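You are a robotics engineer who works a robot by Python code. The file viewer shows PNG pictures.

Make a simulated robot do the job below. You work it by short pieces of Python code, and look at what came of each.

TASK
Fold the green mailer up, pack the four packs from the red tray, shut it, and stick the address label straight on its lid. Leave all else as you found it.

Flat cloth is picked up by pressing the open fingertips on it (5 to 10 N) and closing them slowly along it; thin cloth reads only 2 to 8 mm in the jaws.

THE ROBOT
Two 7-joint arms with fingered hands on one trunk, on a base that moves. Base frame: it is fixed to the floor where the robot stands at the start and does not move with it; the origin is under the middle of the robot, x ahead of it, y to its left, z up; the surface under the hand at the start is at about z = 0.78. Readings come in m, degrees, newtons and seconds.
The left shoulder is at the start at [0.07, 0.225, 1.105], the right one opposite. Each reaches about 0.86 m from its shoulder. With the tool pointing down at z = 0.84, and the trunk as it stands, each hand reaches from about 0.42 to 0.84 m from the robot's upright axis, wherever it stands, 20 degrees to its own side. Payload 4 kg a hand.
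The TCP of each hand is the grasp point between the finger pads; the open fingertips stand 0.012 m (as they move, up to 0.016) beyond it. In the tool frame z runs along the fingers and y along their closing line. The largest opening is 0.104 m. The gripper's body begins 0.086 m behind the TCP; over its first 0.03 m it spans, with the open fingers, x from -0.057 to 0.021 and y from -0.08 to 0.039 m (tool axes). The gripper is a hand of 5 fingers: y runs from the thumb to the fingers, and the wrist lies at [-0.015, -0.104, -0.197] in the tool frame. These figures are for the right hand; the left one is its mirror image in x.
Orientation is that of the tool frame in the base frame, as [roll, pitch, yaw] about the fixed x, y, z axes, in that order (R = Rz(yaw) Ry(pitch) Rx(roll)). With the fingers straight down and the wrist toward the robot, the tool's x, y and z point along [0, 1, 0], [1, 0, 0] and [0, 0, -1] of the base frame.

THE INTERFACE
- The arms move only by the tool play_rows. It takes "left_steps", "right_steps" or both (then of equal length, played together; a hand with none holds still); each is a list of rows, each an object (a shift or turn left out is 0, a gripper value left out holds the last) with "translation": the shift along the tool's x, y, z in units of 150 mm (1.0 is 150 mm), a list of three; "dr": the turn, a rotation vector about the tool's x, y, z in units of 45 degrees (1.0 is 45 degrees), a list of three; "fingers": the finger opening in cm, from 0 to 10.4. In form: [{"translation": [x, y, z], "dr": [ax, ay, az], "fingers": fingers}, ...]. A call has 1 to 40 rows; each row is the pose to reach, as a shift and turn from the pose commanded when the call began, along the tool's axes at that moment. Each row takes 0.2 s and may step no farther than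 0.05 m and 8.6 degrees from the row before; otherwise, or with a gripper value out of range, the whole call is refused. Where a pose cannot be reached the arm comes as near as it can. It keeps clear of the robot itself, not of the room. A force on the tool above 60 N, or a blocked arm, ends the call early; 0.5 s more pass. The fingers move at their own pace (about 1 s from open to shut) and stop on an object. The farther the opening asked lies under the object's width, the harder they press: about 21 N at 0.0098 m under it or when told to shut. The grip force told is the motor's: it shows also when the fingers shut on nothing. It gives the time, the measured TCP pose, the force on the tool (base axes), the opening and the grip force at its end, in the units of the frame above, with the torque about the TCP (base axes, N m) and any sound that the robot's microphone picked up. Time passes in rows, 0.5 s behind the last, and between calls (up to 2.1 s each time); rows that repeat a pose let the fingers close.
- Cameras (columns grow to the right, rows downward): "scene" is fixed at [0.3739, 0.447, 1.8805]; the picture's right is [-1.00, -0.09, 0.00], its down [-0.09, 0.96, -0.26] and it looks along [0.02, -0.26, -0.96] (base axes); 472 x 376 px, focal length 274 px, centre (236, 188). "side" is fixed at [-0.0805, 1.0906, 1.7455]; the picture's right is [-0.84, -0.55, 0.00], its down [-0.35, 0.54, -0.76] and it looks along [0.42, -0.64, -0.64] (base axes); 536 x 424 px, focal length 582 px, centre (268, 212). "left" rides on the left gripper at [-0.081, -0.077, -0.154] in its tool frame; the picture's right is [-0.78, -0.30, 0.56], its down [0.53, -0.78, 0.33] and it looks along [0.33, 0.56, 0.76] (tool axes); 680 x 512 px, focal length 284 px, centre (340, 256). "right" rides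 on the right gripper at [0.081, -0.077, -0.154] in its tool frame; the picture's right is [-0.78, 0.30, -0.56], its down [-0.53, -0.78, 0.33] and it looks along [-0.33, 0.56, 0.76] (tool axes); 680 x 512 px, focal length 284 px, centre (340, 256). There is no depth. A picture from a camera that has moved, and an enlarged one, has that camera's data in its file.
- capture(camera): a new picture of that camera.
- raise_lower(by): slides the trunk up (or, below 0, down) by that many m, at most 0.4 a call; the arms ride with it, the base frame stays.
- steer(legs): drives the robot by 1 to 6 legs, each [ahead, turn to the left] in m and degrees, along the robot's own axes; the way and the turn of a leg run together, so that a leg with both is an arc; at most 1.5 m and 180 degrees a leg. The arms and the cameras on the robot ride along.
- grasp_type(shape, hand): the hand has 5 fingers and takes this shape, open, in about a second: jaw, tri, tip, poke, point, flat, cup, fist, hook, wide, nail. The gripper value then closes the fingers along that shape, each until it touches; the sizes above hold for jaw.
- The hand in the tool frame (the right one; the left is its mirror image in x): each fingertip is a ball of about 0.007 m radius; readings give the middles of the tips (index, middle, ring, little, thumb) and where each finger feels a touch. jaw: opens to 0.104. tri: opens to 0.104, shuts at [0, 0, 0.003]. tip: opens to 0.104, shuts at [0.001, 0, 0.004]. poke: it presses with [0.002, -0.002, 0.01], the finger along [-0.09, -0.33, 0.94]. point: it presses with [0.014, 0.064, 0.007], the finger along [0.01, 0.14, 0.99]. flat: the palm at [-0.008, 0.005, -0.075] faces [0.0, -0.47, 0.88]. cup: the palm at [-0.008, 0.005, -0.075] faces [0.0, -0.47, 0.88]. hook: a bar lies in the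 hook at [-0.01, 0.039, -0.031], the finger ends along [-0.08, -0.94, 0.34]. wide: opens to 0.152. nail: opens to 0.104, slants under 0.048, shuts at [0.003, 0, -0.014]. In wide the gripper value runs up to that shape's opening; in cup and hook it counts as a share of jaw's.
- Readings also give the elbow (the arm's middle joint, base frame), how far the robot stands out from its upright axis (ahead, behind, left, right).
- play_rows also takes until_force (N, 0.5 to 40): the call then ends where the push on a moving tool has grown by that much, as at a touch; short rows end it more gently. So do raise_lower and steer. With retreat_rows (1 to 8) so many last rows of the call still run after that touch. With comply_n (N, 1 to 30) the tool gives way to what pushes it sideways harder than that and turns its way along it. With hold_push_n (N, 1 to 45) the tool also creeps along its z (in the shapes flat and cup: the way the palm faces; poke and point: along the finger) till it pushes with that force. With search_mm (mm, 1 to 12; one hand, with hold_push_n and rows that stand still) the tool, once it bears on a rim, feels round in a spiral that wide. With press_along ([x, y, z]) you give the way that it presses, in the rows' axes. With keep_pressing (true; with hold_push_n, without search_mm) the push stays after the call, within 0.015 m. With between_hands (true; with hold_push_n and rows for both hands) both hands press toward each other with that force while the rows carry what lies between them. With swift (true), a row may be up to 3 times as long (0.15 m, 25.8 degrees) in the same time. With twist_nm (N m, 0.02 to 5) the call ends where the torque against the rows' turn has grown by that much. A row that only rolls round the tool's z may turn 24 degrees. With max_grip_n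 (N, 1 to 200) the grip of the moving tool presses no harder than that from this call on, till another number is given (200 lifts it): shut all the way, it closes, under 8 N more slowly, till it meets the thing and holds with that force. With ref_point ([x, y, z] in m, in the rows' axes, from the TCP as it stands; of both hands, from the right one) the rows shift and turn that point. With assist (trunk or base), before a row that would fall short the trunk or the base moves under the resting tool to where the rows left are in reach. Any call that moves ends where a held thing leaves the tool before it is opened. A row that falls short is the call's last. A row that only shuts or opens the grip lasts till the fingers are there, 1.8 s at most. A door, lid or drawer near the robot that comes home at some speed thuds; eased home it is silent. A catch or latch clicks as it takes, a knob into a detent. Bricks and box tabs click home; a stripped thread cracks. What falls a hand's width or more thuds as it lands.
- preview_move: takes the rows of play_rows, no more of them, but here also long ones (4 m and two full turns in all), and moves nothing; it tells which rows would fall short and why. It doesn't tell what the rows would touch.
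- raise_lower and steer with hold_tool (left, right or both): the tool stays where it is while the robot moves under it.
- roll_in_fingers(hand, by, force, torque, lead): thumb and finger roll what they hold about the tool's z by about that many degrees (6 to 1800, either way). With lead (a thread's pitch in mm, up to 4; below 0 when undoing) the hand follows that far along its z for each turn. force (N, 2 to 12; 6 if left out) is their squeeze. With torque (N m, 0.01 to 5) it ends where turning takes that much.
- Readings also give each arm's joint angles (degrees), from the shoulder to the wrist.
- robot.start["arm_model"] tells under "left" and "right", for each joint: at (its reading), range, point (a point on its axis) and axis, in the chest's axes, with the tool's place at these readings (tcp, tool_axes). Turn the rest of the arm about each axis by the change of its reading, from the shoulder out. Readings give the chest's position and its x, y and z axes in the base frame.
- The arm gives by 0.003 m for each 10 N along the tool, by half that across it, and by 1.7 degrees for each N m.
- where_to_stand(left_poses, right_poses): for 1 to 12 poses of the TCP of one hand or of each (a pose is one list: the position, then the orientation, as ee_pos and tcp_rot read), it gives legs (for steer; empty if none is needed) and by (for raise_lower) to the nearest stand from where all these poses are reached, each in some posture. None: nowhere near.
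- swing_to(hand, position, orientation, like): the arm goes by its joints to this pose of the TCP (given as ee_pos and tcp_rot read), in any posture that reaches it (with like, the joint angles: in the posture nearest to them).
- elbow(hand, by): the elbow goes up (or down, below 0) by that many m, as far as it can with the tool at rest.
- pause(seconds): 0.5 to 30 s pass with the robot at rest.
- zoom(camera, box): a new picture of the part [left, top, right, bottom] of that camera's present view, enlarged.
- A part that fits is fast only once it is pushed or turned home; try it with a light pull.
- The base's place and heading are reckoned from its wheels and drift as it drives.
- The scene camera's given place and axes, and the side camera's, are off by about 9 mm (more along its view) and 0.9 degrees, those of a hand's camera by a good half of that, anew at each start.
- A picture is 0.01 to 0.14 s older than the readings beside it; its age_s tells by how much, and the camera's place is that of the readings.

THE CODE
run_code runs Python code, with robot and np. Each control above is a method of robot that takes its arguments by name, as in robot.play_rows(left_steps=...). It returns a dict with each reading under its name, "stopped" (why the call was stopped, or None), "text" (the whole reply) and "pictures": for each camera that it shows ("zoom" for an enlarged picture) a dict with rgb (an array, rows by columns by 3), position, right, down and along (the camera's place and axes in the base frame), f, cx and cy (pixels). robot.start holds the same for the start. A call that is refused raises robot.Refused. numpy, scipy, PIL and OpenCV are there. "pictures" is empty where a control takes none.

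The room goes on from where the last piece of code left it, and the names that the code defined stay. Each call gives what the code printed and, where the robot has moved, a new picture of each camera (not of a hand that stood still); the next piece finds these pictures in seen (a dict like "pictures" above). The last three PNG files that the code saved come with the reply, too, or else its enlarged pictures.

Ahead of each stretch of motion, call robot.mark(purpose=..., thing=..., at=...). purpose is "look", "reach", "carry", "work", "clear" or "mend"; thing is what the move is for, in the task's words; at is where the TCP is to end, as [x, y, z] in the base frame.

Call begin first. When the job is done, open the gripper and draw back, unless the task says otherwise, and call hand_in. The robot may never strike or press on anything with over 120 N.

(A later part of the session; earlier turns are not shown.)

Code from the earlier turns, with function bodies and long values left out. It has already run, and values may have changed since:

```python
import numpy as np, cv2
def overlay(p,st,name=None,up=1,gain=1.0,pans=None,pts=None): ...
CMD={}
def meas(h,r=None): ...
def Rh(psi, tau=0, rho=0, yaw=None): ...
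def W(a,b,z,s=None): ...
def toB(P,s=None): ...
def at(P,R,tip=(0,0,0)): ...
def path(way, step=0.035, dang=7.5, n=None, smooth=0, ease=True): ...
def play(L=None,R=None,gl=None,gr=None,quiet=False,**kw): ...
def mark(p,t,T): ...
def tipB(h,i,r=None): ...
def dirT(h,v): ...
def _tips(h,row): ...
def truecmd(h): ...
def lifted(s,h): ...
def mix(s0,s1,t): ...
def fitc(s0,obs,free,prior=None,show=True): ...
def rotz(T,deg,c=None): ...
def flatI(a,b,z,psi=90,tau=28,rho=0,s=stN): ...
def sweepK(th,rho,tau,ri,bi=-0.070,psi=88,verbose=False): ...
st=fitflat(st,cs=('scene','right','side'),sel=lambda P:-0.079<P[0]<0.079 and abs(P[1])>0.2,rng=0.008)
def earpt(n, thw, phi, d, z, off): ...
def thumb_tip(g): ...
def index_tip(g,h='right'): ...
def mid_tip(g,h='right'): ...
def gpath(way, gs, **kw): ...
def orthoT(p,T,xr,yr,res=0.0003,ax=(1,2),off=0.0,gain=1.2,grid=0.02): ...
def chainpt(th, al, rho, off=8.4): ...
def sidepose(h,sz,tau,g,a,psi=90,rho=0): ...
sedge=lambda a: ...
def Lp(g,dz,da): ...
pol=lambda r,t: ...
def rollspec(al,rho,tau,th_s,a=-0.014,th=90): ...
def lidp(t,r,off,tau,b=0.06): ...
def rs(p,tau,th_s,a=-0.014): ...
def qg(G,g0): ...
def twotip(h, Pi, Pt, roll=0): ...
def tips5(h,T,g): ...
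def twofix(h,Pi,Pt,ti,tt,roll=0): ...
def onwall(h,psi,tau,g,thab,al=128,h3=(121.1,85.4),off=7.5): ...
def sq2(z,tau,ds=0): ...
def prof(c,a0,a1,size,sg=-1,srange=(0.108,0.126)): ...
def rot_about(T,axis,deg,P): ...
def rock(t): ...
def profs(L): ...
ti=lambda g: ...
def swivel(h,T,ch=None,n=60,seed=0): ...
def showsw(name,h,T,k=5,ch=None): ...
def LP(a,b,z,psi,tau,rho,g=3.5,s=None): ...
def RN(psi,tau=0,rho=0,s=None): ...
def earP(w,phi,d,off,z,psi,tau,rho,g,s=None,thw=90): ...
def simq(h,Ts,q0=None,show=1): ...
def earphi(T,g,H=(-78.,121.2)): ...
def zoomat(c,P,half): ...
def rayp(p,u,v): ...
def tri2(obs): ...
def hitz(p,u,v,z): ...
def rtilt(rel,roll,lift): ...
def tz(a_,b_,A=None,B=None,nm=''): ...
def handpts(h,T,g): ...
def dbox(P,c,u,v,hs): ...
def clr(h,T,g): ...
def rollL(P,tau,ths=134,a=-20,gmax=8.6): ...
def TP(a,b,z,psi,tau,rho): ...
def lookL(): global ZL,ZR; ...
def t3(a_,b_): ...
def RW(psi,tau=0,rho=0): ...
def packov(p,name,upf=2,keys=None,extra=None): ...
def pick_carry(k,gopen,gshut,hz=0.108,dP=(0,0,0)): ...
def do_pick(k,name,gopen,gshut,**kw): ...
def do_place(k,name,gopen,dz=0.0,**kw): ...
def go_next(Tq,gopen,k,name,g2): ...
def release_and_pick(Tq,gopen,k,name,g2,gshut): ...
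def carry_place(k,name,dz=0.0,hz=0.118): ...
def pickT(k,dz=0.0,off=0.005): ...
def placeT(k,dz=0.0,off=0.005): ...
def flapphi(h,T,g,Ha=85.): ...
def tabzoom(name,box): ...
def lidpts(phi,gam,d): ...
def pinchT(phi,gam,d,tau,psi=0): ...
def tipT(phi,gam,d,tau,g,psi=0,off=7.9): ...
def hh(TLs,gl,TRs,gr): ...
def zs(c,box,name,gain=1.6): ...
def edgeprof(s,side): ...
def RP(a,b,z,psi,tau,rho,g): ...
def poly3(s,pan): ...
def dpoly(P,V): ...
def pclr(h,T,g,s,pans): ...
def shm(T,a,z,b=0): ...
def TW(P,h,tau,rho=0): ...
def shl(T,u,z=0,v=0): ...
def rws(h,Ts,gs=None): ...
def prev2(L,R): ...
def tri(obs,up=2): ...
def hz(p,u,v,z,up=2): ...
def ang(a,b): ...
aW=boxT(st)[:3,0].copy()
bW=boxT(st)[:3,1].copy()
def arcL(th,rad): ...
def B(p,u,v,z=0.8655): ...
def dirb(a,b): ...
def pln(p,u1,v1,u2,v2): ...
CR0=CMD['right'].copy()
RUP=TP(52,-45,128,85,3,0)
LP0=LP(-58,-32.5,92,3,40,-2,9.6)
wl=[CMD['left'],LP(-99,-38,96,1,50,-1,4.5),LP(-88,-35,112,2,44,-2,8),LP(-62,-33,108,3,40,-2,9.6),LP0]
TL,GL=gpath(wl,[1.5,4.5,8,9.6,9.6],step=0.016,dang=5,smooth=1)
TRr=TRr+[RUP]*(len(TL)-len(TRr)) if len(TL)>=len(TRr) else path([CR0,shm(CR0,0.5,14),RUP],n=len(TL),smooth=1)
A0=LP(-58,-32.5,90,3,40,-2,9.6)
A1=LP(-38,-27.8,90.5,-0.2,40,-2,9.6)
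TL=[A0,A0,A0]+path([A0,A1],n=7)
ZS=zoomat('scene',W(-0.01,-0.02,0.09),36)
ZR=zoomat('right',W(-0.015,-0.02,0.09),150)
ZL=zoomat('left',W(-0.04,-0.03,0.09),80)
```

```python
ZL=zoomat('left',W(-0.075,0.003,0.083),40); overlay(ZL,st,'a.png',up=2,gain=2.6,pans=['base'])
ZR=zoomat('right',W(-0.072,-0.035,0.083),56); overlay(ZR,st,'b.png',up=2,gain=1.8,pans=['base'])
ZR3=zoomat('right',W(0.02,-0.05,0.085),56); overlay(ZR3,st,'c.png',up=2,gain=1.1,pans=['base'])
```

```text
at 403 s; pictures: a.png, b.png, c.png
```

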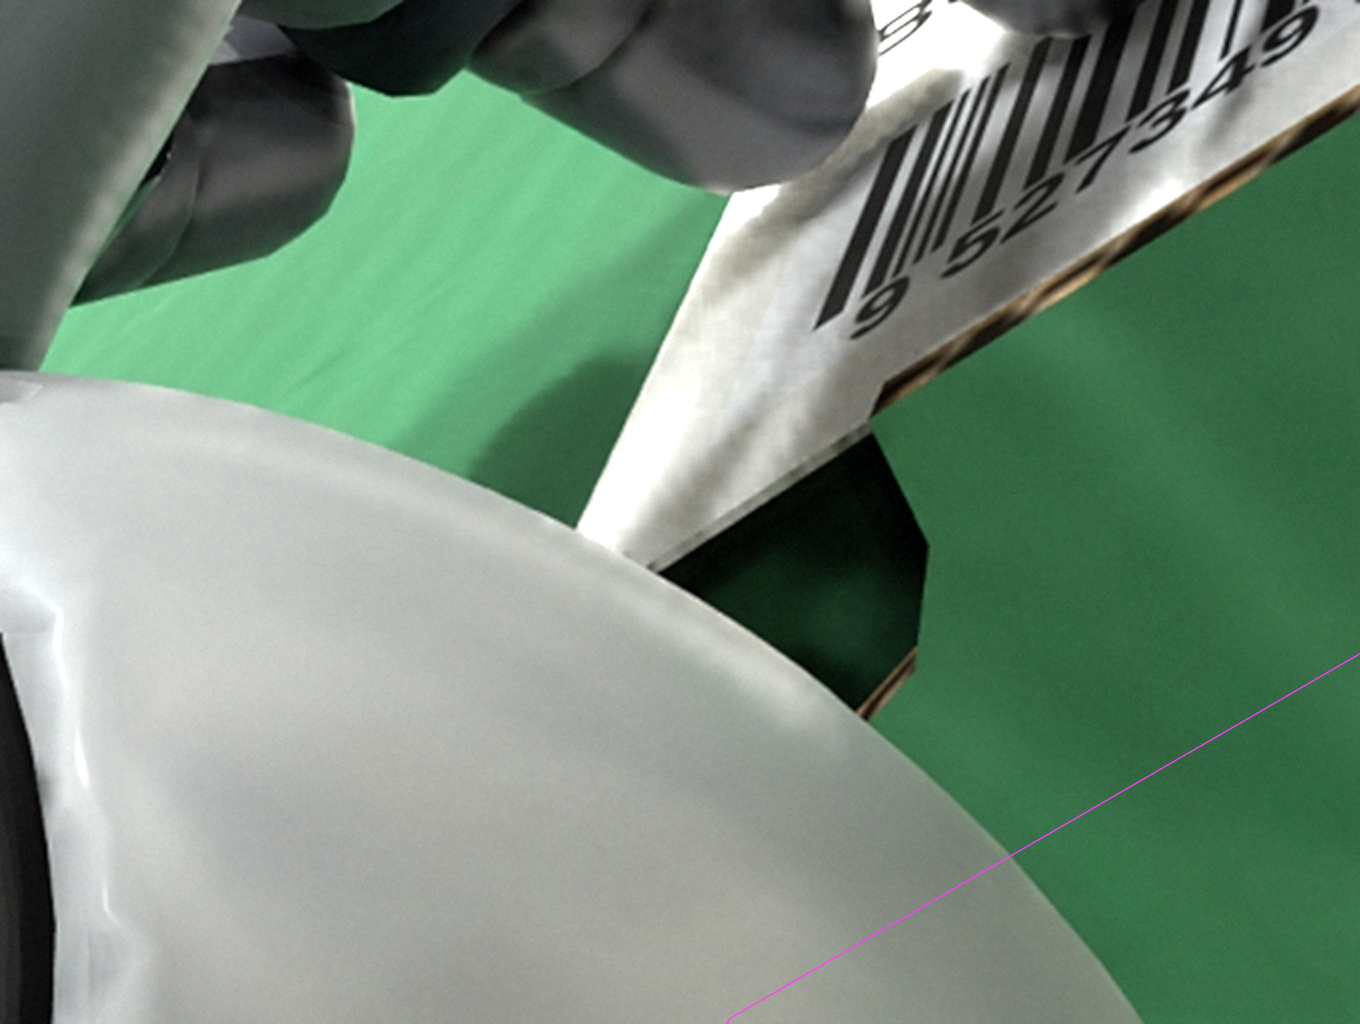

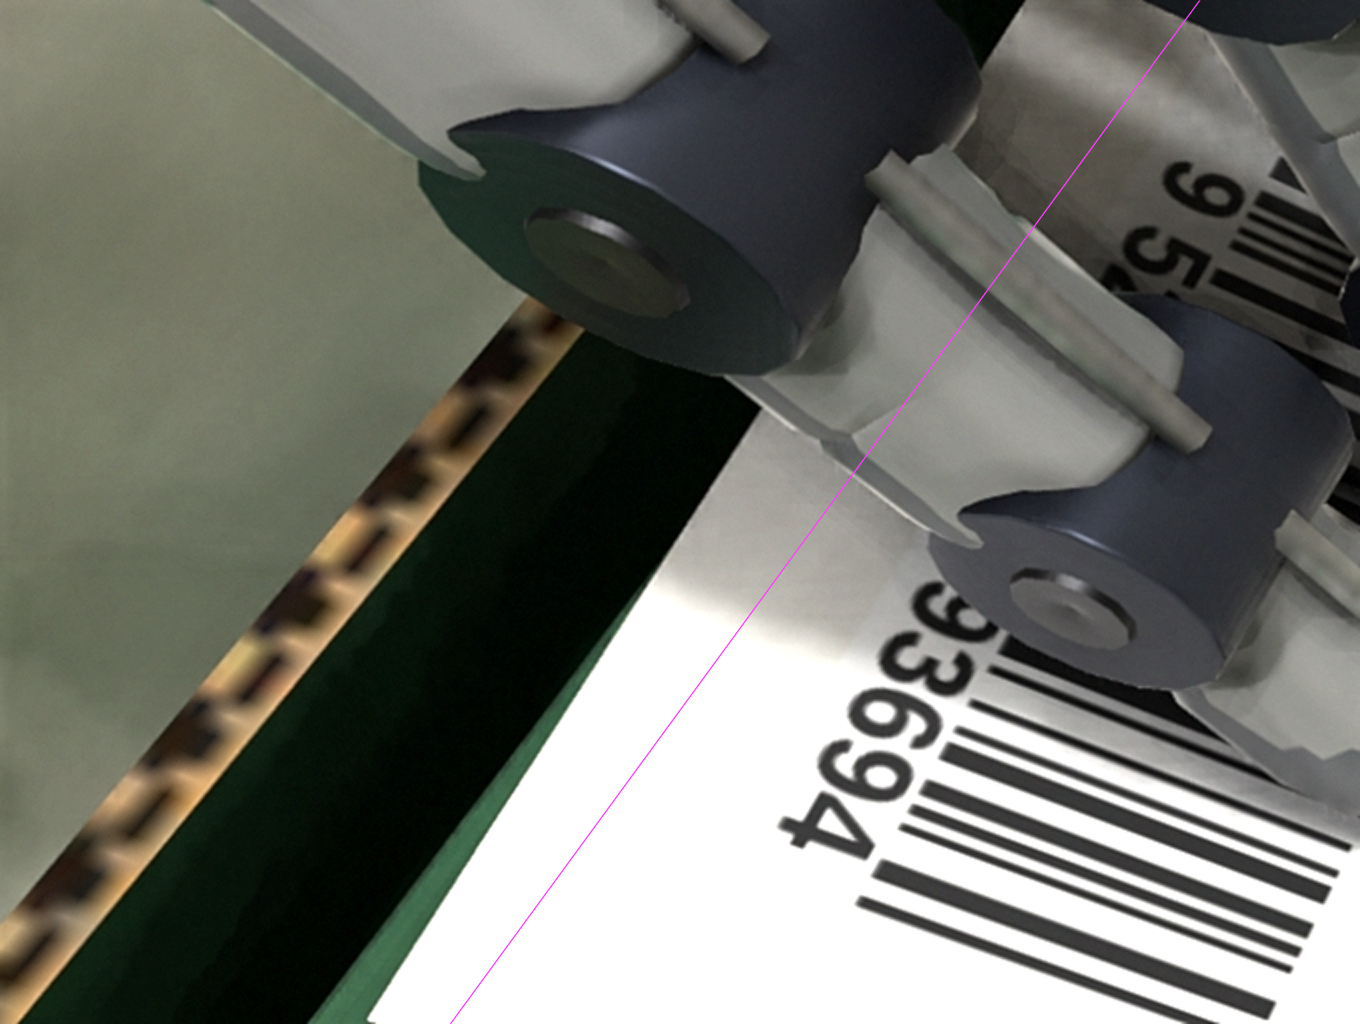

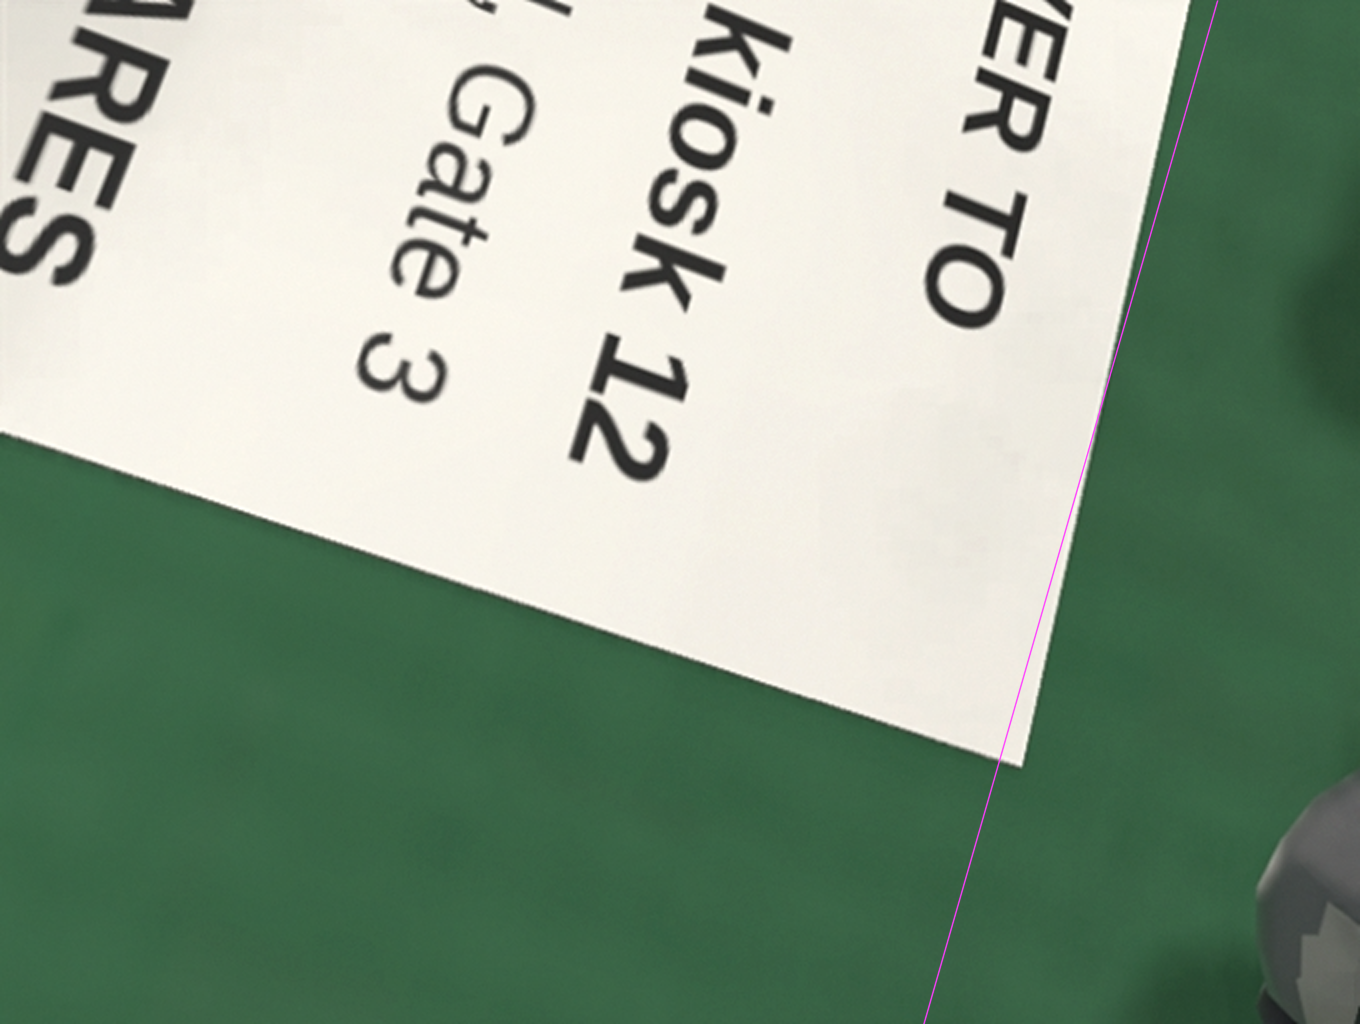

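```python
CMD['left']=truecmd('left')
def TH_(a,b,z,tau,g,psi=0): return at(W(a/1000,b/1000,z/1000),Rh(psi,tau,0),(0,-g/200-0.008,0.003))
N0=TH_(-95,0,81.5,64,1.2)
wl=[CMD['left'],shm(CMD['left'],-3,14,3),LP(-68,-14,112,0,54,-1,4.5),N0]
TL,GL=gpath(wl,[9.6,9.6,4.5,1.2],step=0.014,dang=4,smooth=1)
RH=TP(-42,-86,97,85,0,0)
TRr=path([CMD['right'],TP(0,-72,128,85,2,0),TP(-42,-86,114,85,0,0),RH],n=len(TL),smooth=1); GR=list(np.linspace(3.2,0.8,len(TL)))
for T,g,Bq,gr in zip(TL,GL,TRr,GR): print(round(g,1),tips5('left',T,g)[0],tips5('left',T,g)[4],int(1000*min(dbox(P,W(0.002,0,0.0425),aW,bW,(0.084,0.126,0.0425))-r_ for P,r_ in handpts('left',T,g))),clr('left',T,g)[3],int(1000*min(np.linalg.norm(P-Q_)-r_-s for P,r_ in handpts('left',T,g) for Q_,s in handpts('right',Bq,gr))),tips5('right',Bq,gr)[0])
print(prev2(TL,TRr)[:40]); print(tips5('right',RH,0.8))
```

```text
9.6 [-39, -27, 94] [-125, -23, 23] 13 17 119 [40, -26, 125]
8.9 [-46, -24, 104] [-122, -19, 34] 23 28 120 [24, -35, 125]
7.4 [-54, -20, 108] [-116, -16, 44] 26 38 124 [9, -45, 125]
6.0 [-61, -17, 111] [-110, -12, 54] 21 47 127 [-6, -53, 123]
4.5 [-68, -14, 111] [-104, -9, 62] 16 56 120 [-21, -61, 119]
3.2 [-74, -11, 110] [-100, -5, 70] 11 62 109 [-37, -68, 114]
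1.9 [-80, -8, 107] [-97, -2, 77] 8 49 100 [-47, -73, 102]
1.2 [-82, -6, 105] [-95, 0, 82] 6 42 98 [-47, -74, 93]
every row is in reach
left fingertips at
[[-47, -74, 93], [-30, -76, 93], [-14, -76, 97], [2, -77, 110], [-43, -98, 94]]
at 403 s; pictures: scene, side
```

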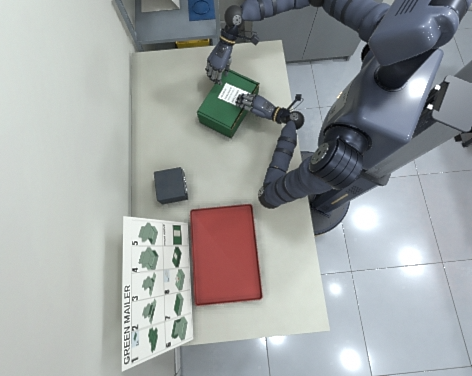

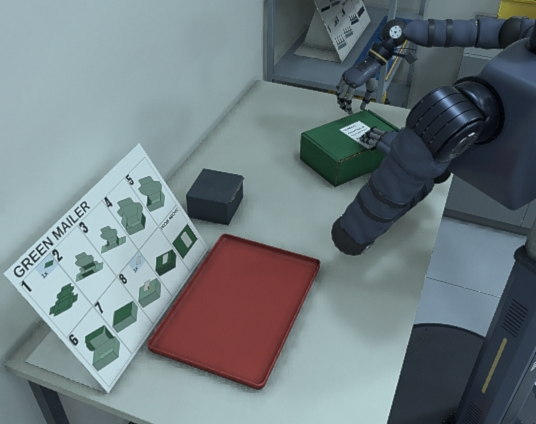

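```python
mark('mend','address label (lift its overhanging edge)',N0)
r=play(L=TL,R=TRr,gl=GL,gr=GR)
r=play(R=[RH]*4,gr=0.8,hold_push_n=14,keep_pressing=True)
print([np.round(tipB('left',i),1).tolist() for i in range(5)])
ZL=zoomat('left',W(-0.08,0.0,0.083),45); overlay(ZL,st,'a.png',up=2,gain=2.2,pans=['base'])
ZR=zoomat('right',W(-0.08,0.0,0.083),56); overlay(ZR,st,'b.png',up=2,gain=1.6,pans=['base'])
ZD=zoomat('side',W(-0.08,0.0,0.083),20); overlay(ZD,st,'c.png',up=2,gain=1.5,pans=['base'])
```

```text
t=404.6 stopped=None
 l B=[-90.8   1.   96.1] F_B=[-0.1 -0.3 -0.4] gap=0.0189 gf=0.0 q=[19, 20, -87, 105, 99, 85, -85] err=1.4mm 0.2deg
 r B=[-41.4 -86.2  95.9] F_B=[ 0.3 -0.1  0. ] gap=0.0093 gf=0.1 q=[70, 47, -87, 103, 94, -50, -35] err=1.3mm 0.3deg
  | left joints allow a turn about the tool's z of: [100.0, -80.0]
  | right joints allow a turn about the tool's z of: [170.0, -160.0]
  | stops so far: 1, the hardest at 61 N
t=405.8 stopped=None
 l B=[-92.3   0.9  96.8] F_B=[-0.3 -0.6  0.8] gap=0.0123 gf=0.0 q=[19, 20, -87, 105, 99, 85, -85] err=1.8mm 0.2deg
 r B=[-40.4 -86.4  93.2] F_B=[-1.  -2.2 16.1] gap=0.0084 gf=0.0 q=[69, 46, -87, 102, 94, -50, -35] err=0.0mm 0.0deg
  | left_mean force: [0.06, -0.13, 0.11]
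  | right_mean force: [-1.4, -1.38, 11.73]
  | right_still pressing with: 14
  | right_touch: [-, -, -, -, [0.0037, -0.0164, 0.0122]]
  | right joints allow a turn about the tool's z of: [170.0, -160.0]
  | stops so far: 1, the hardest at 61 N
[[-83.1, -5.4, 106.3], [-83.8, 12.0, 106.9], [-86.0, 28.5, 109.4], [-95.5, 43.9, 115.6], [-95.6, 1.5, 82.4]]
at 406 s; pictures: scene, right, left, side, a.png, b.png, c.png
```

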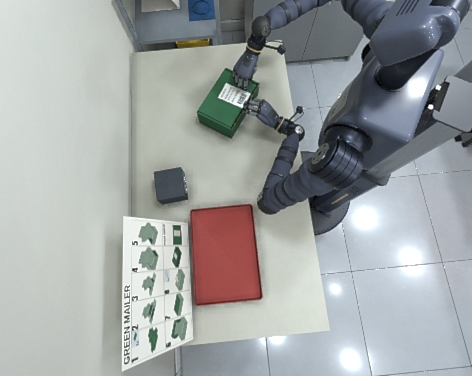

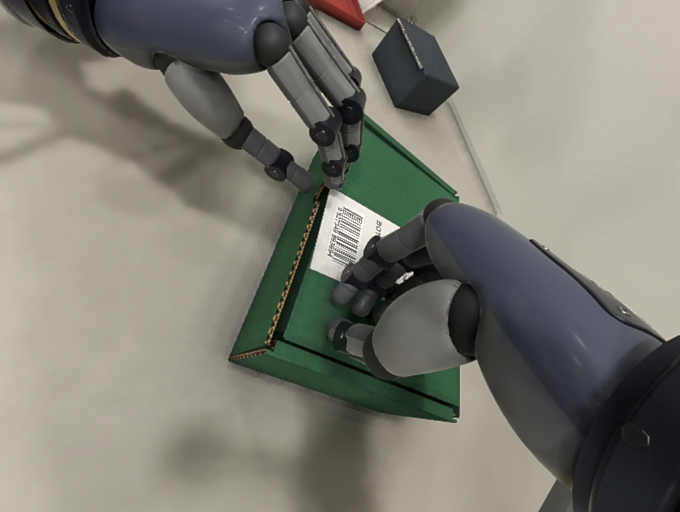

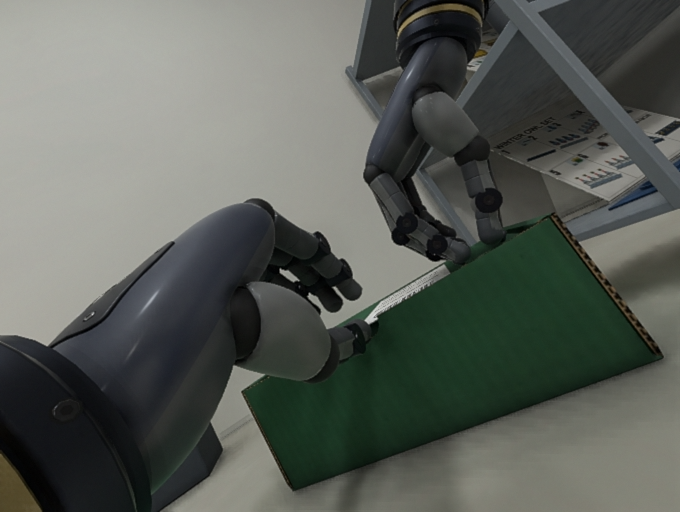

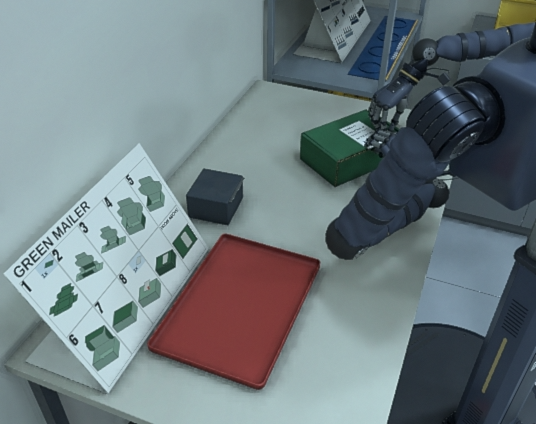

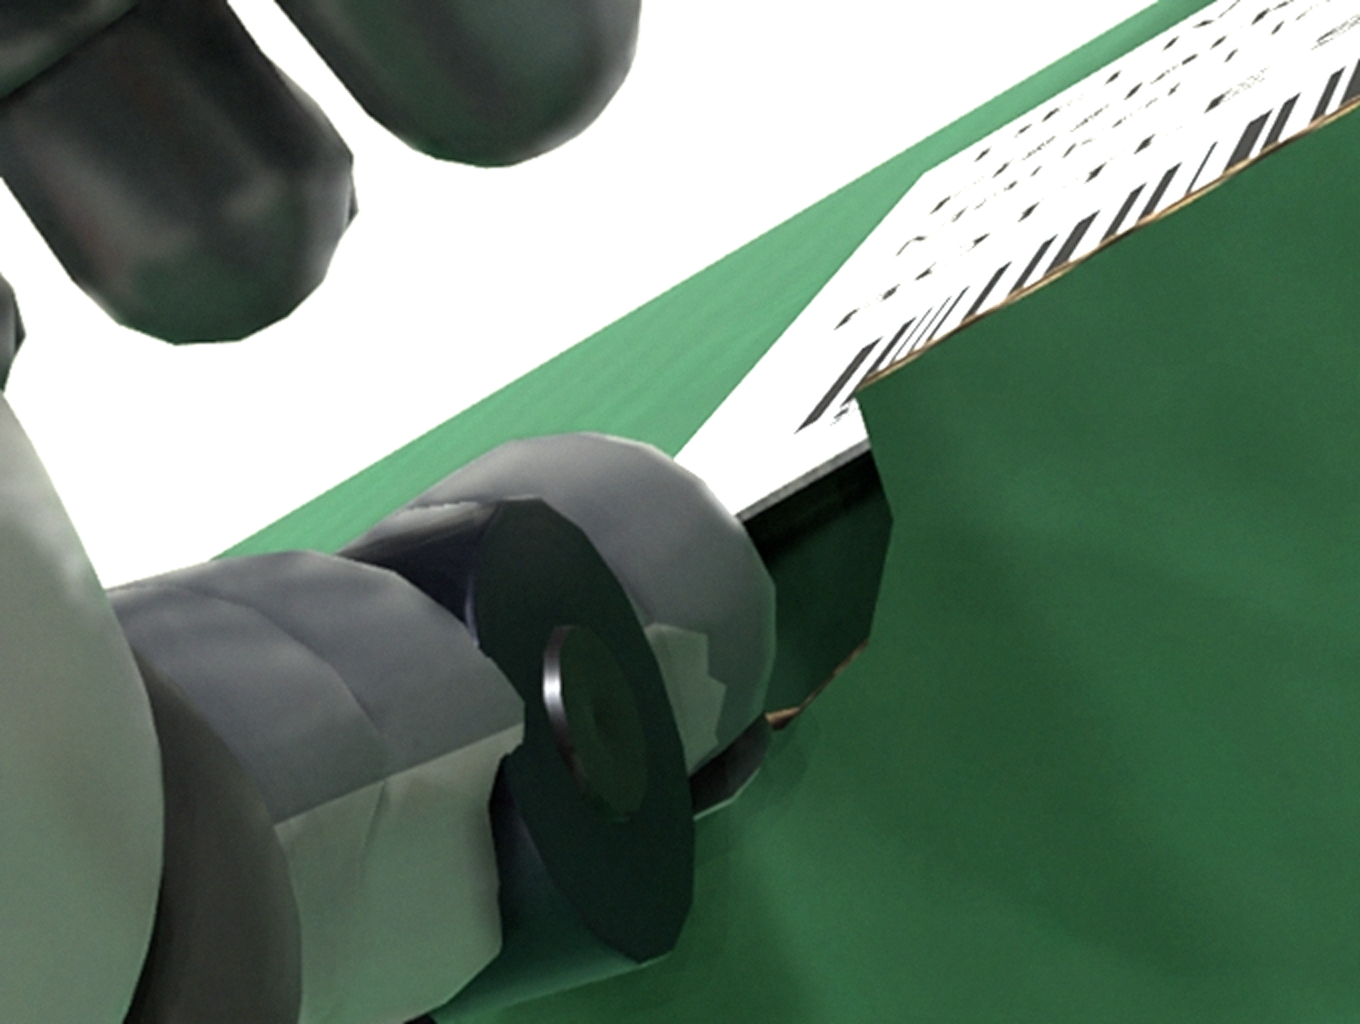

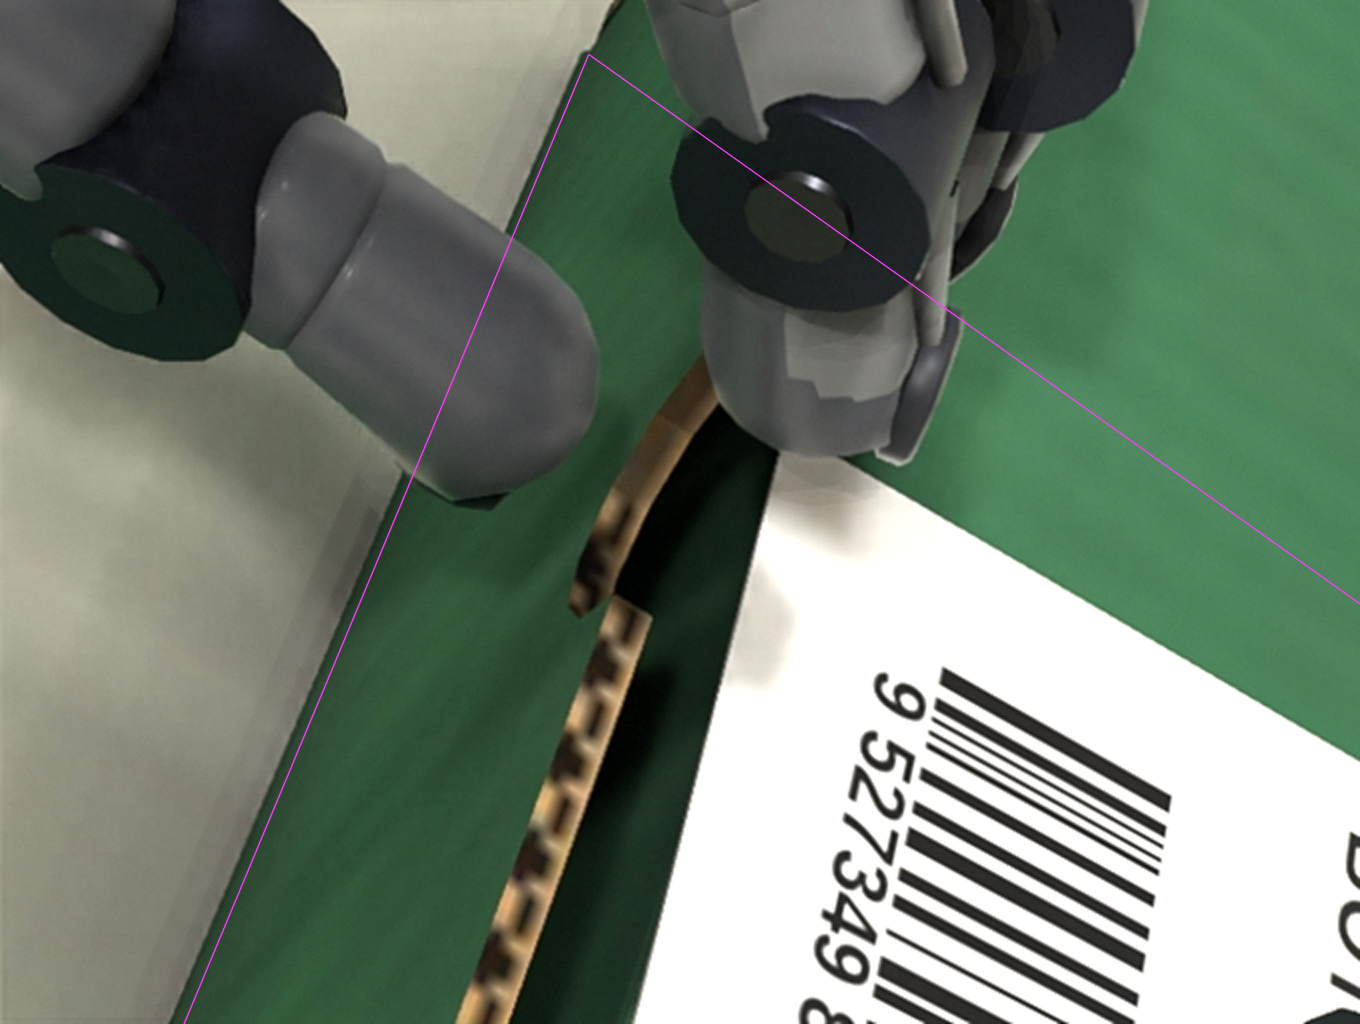

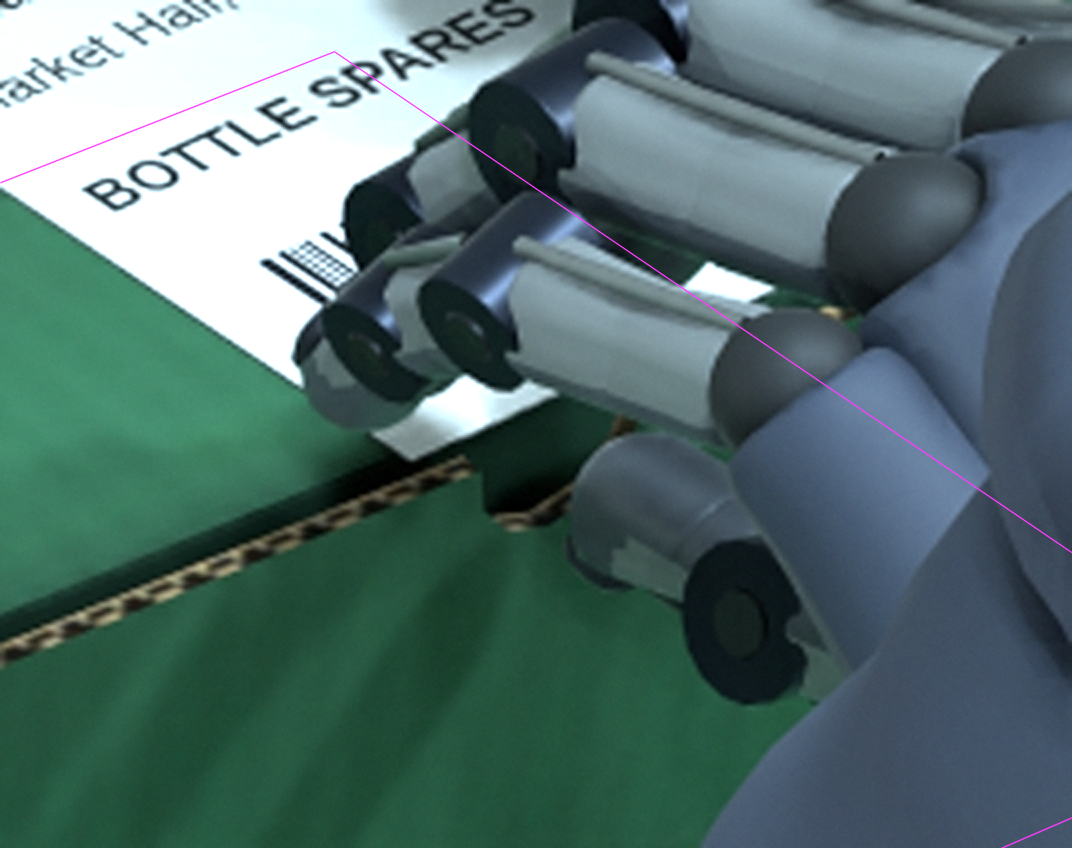

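```python
C0=CMD['left'].copy()
TT=[shm(C0,a,-0.6,-0.5) for a in (4,8,11,13,15,17)]
mark('mend','address label (lift its overhanging edge)',TT[-1])
r=play(L=TT,gl=1.2,until_force=3)
print([np.round(tipB('left',i),1).tolist() for i in range(5)],r['left_fingertips'])
M=meas('left')
if isinstance(r.get('left_touch'),list): print(r['left_touch'])
ZL=zoomat('left',W(-0.08,0.0,0.083),45); overlay(ZL,st,'a.png',up=2,gain=2.2,pans=['base'])
ZR=zoomat('right',W(-0.08,0.0,0.083),56); overlay(ZR,st,'b.png',up=2,gain=1.6,pans=['base'])
ZD=zoomat('side',W(-0.08,0.0,0.083),20); overlay(ZD,st,'c.png',up=2,gain=1.5,pans=['base'])
```

```text
t=407.9 stopped=stopped in row 6 (left hand): the force on the tool changed by as much as was asked; the commanded pose now lies on the row's line, as far along as the tool got
 l B=[-77.2  -2.   95.3] F_B=[-1.   0.1  1.6] gap=0.0115 gf=0.0 q=[21, 19, -87, 104, 101, 84, -85] err=0.0mm 0.0deg
 r B=[-40.7 -86.6  93. ] F_B=[-0.7 -3.3 13.3] gap=0.0088 gf=0.1 q=[69, 46, -87, 103, 94, -50, -35] err=0.4mm 0.0deg
  | left_touch: [-, -, -, -, [-0.0013, -0.0166, 0.0066]]
  | right_still pressing with: 14
  | right_touch: [-, -, -, -, [0.0028, -0.0142, 0.0114]]
  | left joints allow a turn about the tool's z of: [100.0, -80.0]
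  | stops so far: 1, the hardest at 61 N
  | stopped in row 6 (left hand): the force on the tool changed by as much as was asked; the commanded pose now lies on the row's line, as far along as the tool got
[[-68.0, -8.2, 104.8], [-68.7, 9.2, 105.4], [-70.9, 25.7, 107.9], [-80.4, 41.0, 114.1], [-80.1, -1.9, 81.7]] [[-0.0062, 0.0126, 0.0041], [0.0112, 0.0128, 0.0031], [0.0277, 0.014, 0.0], [0.043, 0.0154, -0.0113], [0.0001, -0.0135, 0.0033]]
[None, None, None, None, [-0.0013, -0.0166, 0.0066]]
at 408 s; pictures: scene, left, side, a.png, b.png, c.png
```

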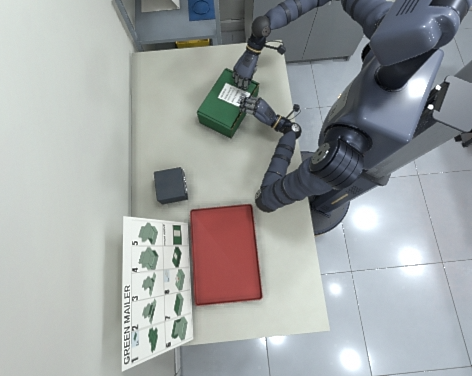

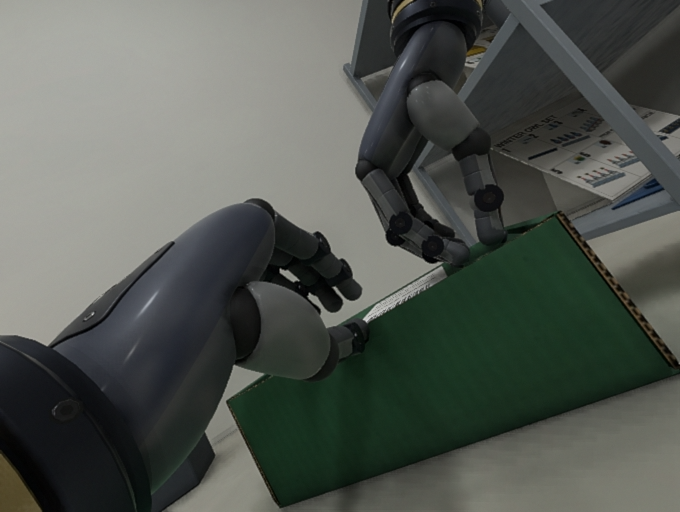

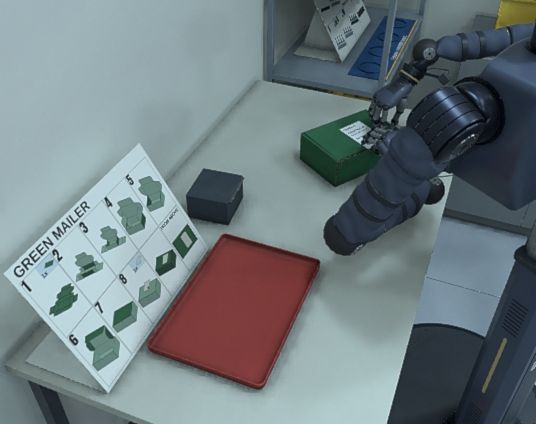

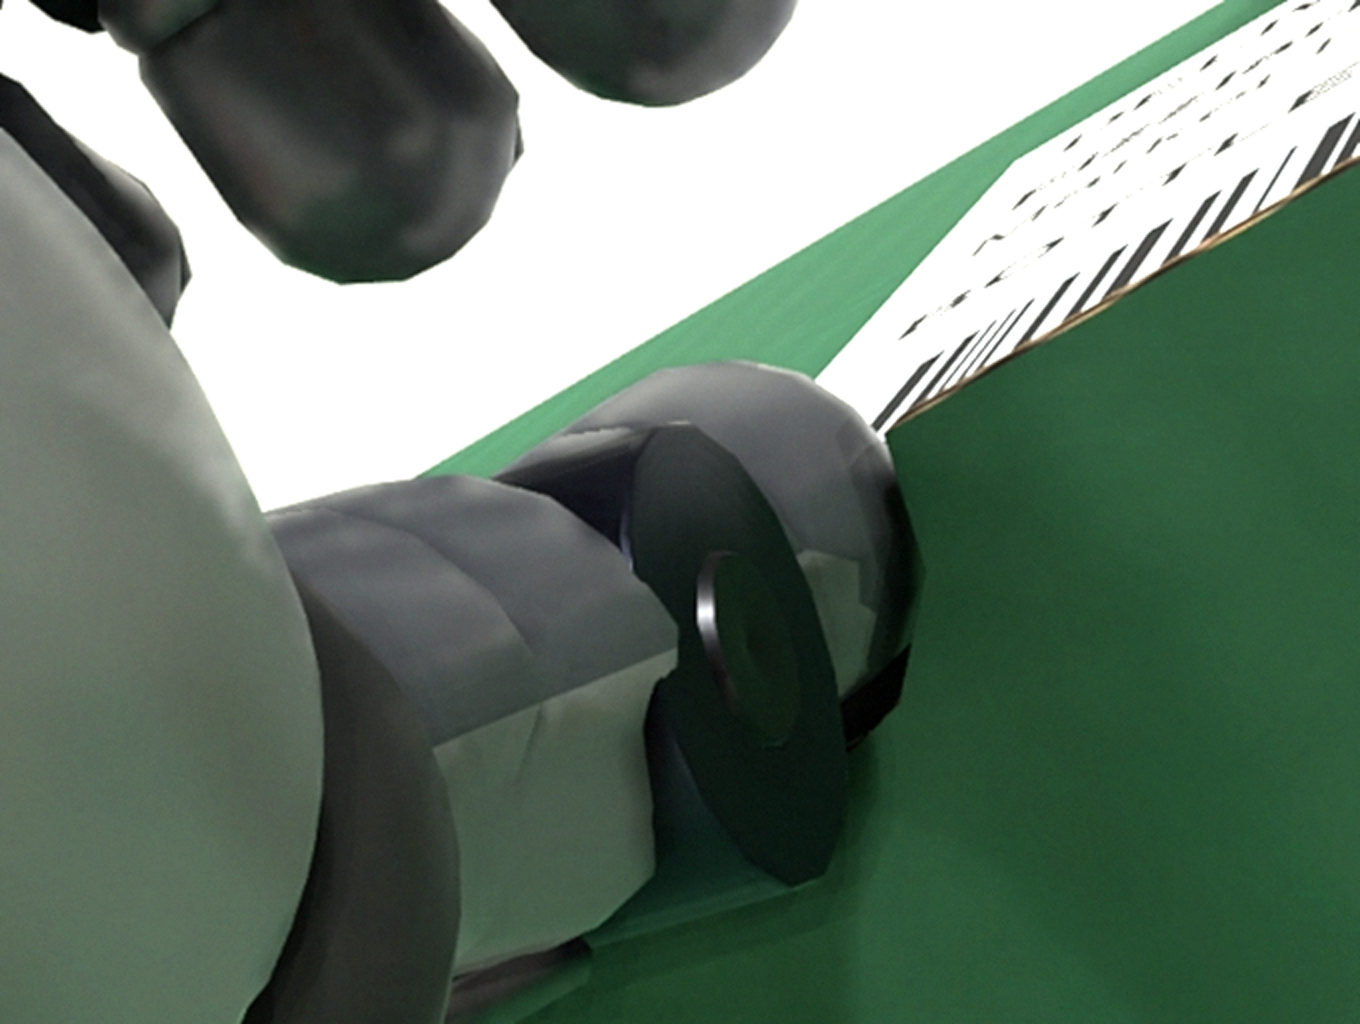

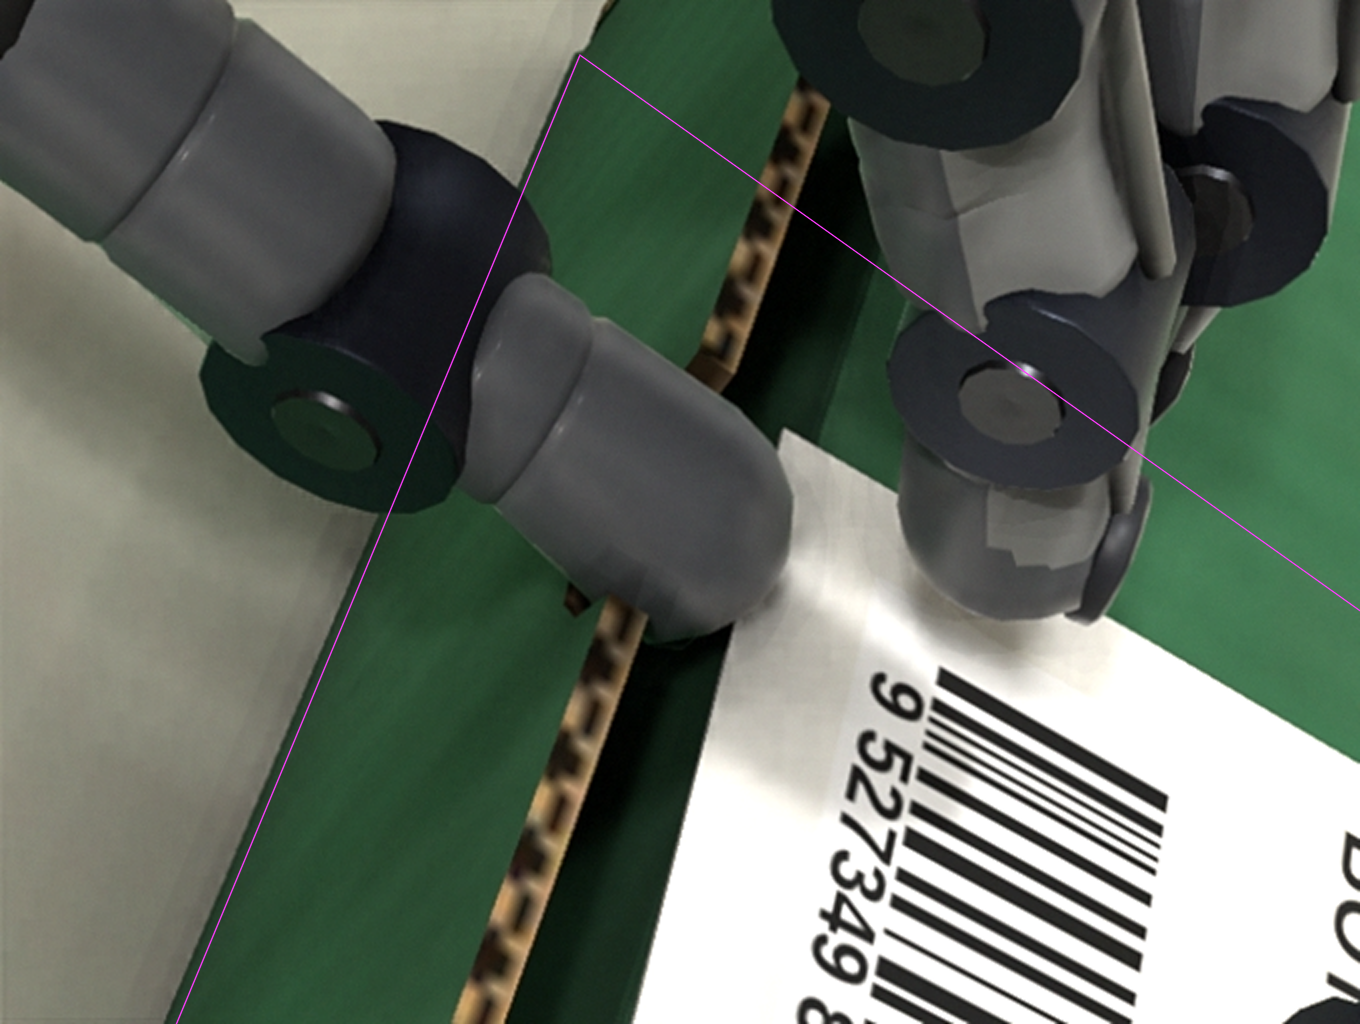

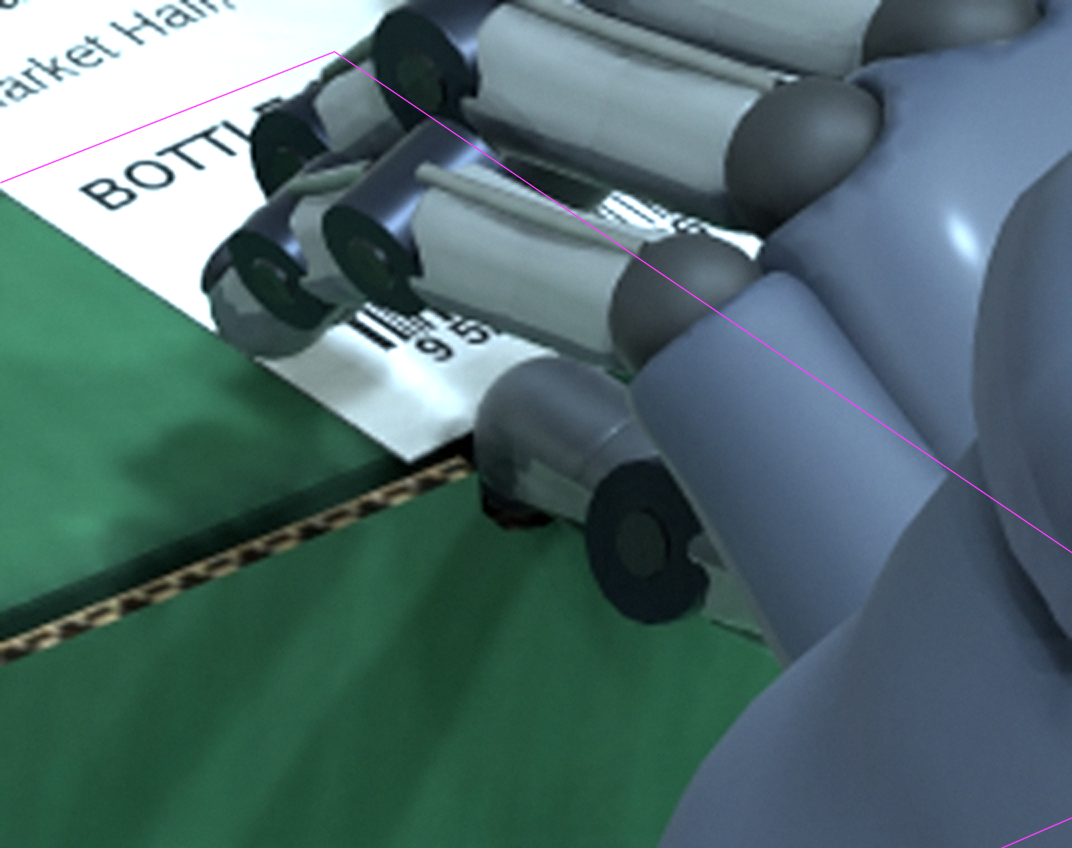

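```python
CMD['left']=truecmd('left'); C0=CMD['left'].copy()
TT=[shm(C0,a,z) for a,z in ((1.2,1),(1.8,3),(2,5),(2,7),(2,9),(2,11))]
r=play(L=TT,gl=1.2,until_force=7)
print([np.round(tipB('left',i),1).tolist() for i in range(5)],r['left_fingertips'],r['left_ft_torque'])
ZL=zoomat('left',W(-0.075,-0.01,0.087),55); overlay(ZL,st,'a.png',up=2,gain=1.8,pans=['base'])
ZR=zoomat('right',W(-0.07,-0.01,0.083),70); overlay(ZR,st,'b.png',up=2,gain=1.3,pans=['base'])
ZD=zoomat('side',W(-0.08,0.0,0.083),20); overlay(ZD,st,'c.png',up=2,gain=1.5,pans=['base'])
```

```text
t=409.6 stopped=None
 l B=[-75.8  -1.1 104.7] F_B=[-1.1 -0.2 -2. ] gap=0.0129 gf=0.1 q=[22, 20, -86, 106, 102, 84, -86] err=2.8mm 0.3deg
 r B=[-40.6 -87.3  94.1] F_B=[-0.3 -2.6 12.9] gap=0.0086 gf=0.0 q=[69, 46, -87, 103, 94, -50, -35] err=1.2mm 0.4deg
  | left_touch: [-, -, -, -, [0.0052, -0.0173, 0.0126]]
  | right_still pressing with: 14
  | right_touch: [-, -, -, -, [0.0025, -0.0147, 0.0115]]
  | left joints allow a turn about the tool's z of: [90.0, -80.0]
  | stops so far: 1, the hardest at 61 N
[[-66.6, -7.3, 114.2], [-67.3, 10.1, 114.8], [-69.5, 26.6, 117.2], [-79.0, 42.0, 123.4], [-80.4, -1.1, 87.7]] [[-0.0062, 0.0126, 0.0041], [0.0112, 0.0128, 0.0031], [0.0277, 0.014, 0.0], [0.043, 0.0154, -0.0113], [0.0, -0.0173, 0.0034]] [-0.02, 0.01, -0.02]
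at 410 s; pictures: scene, left, side, a.png, b.png, c.png
```

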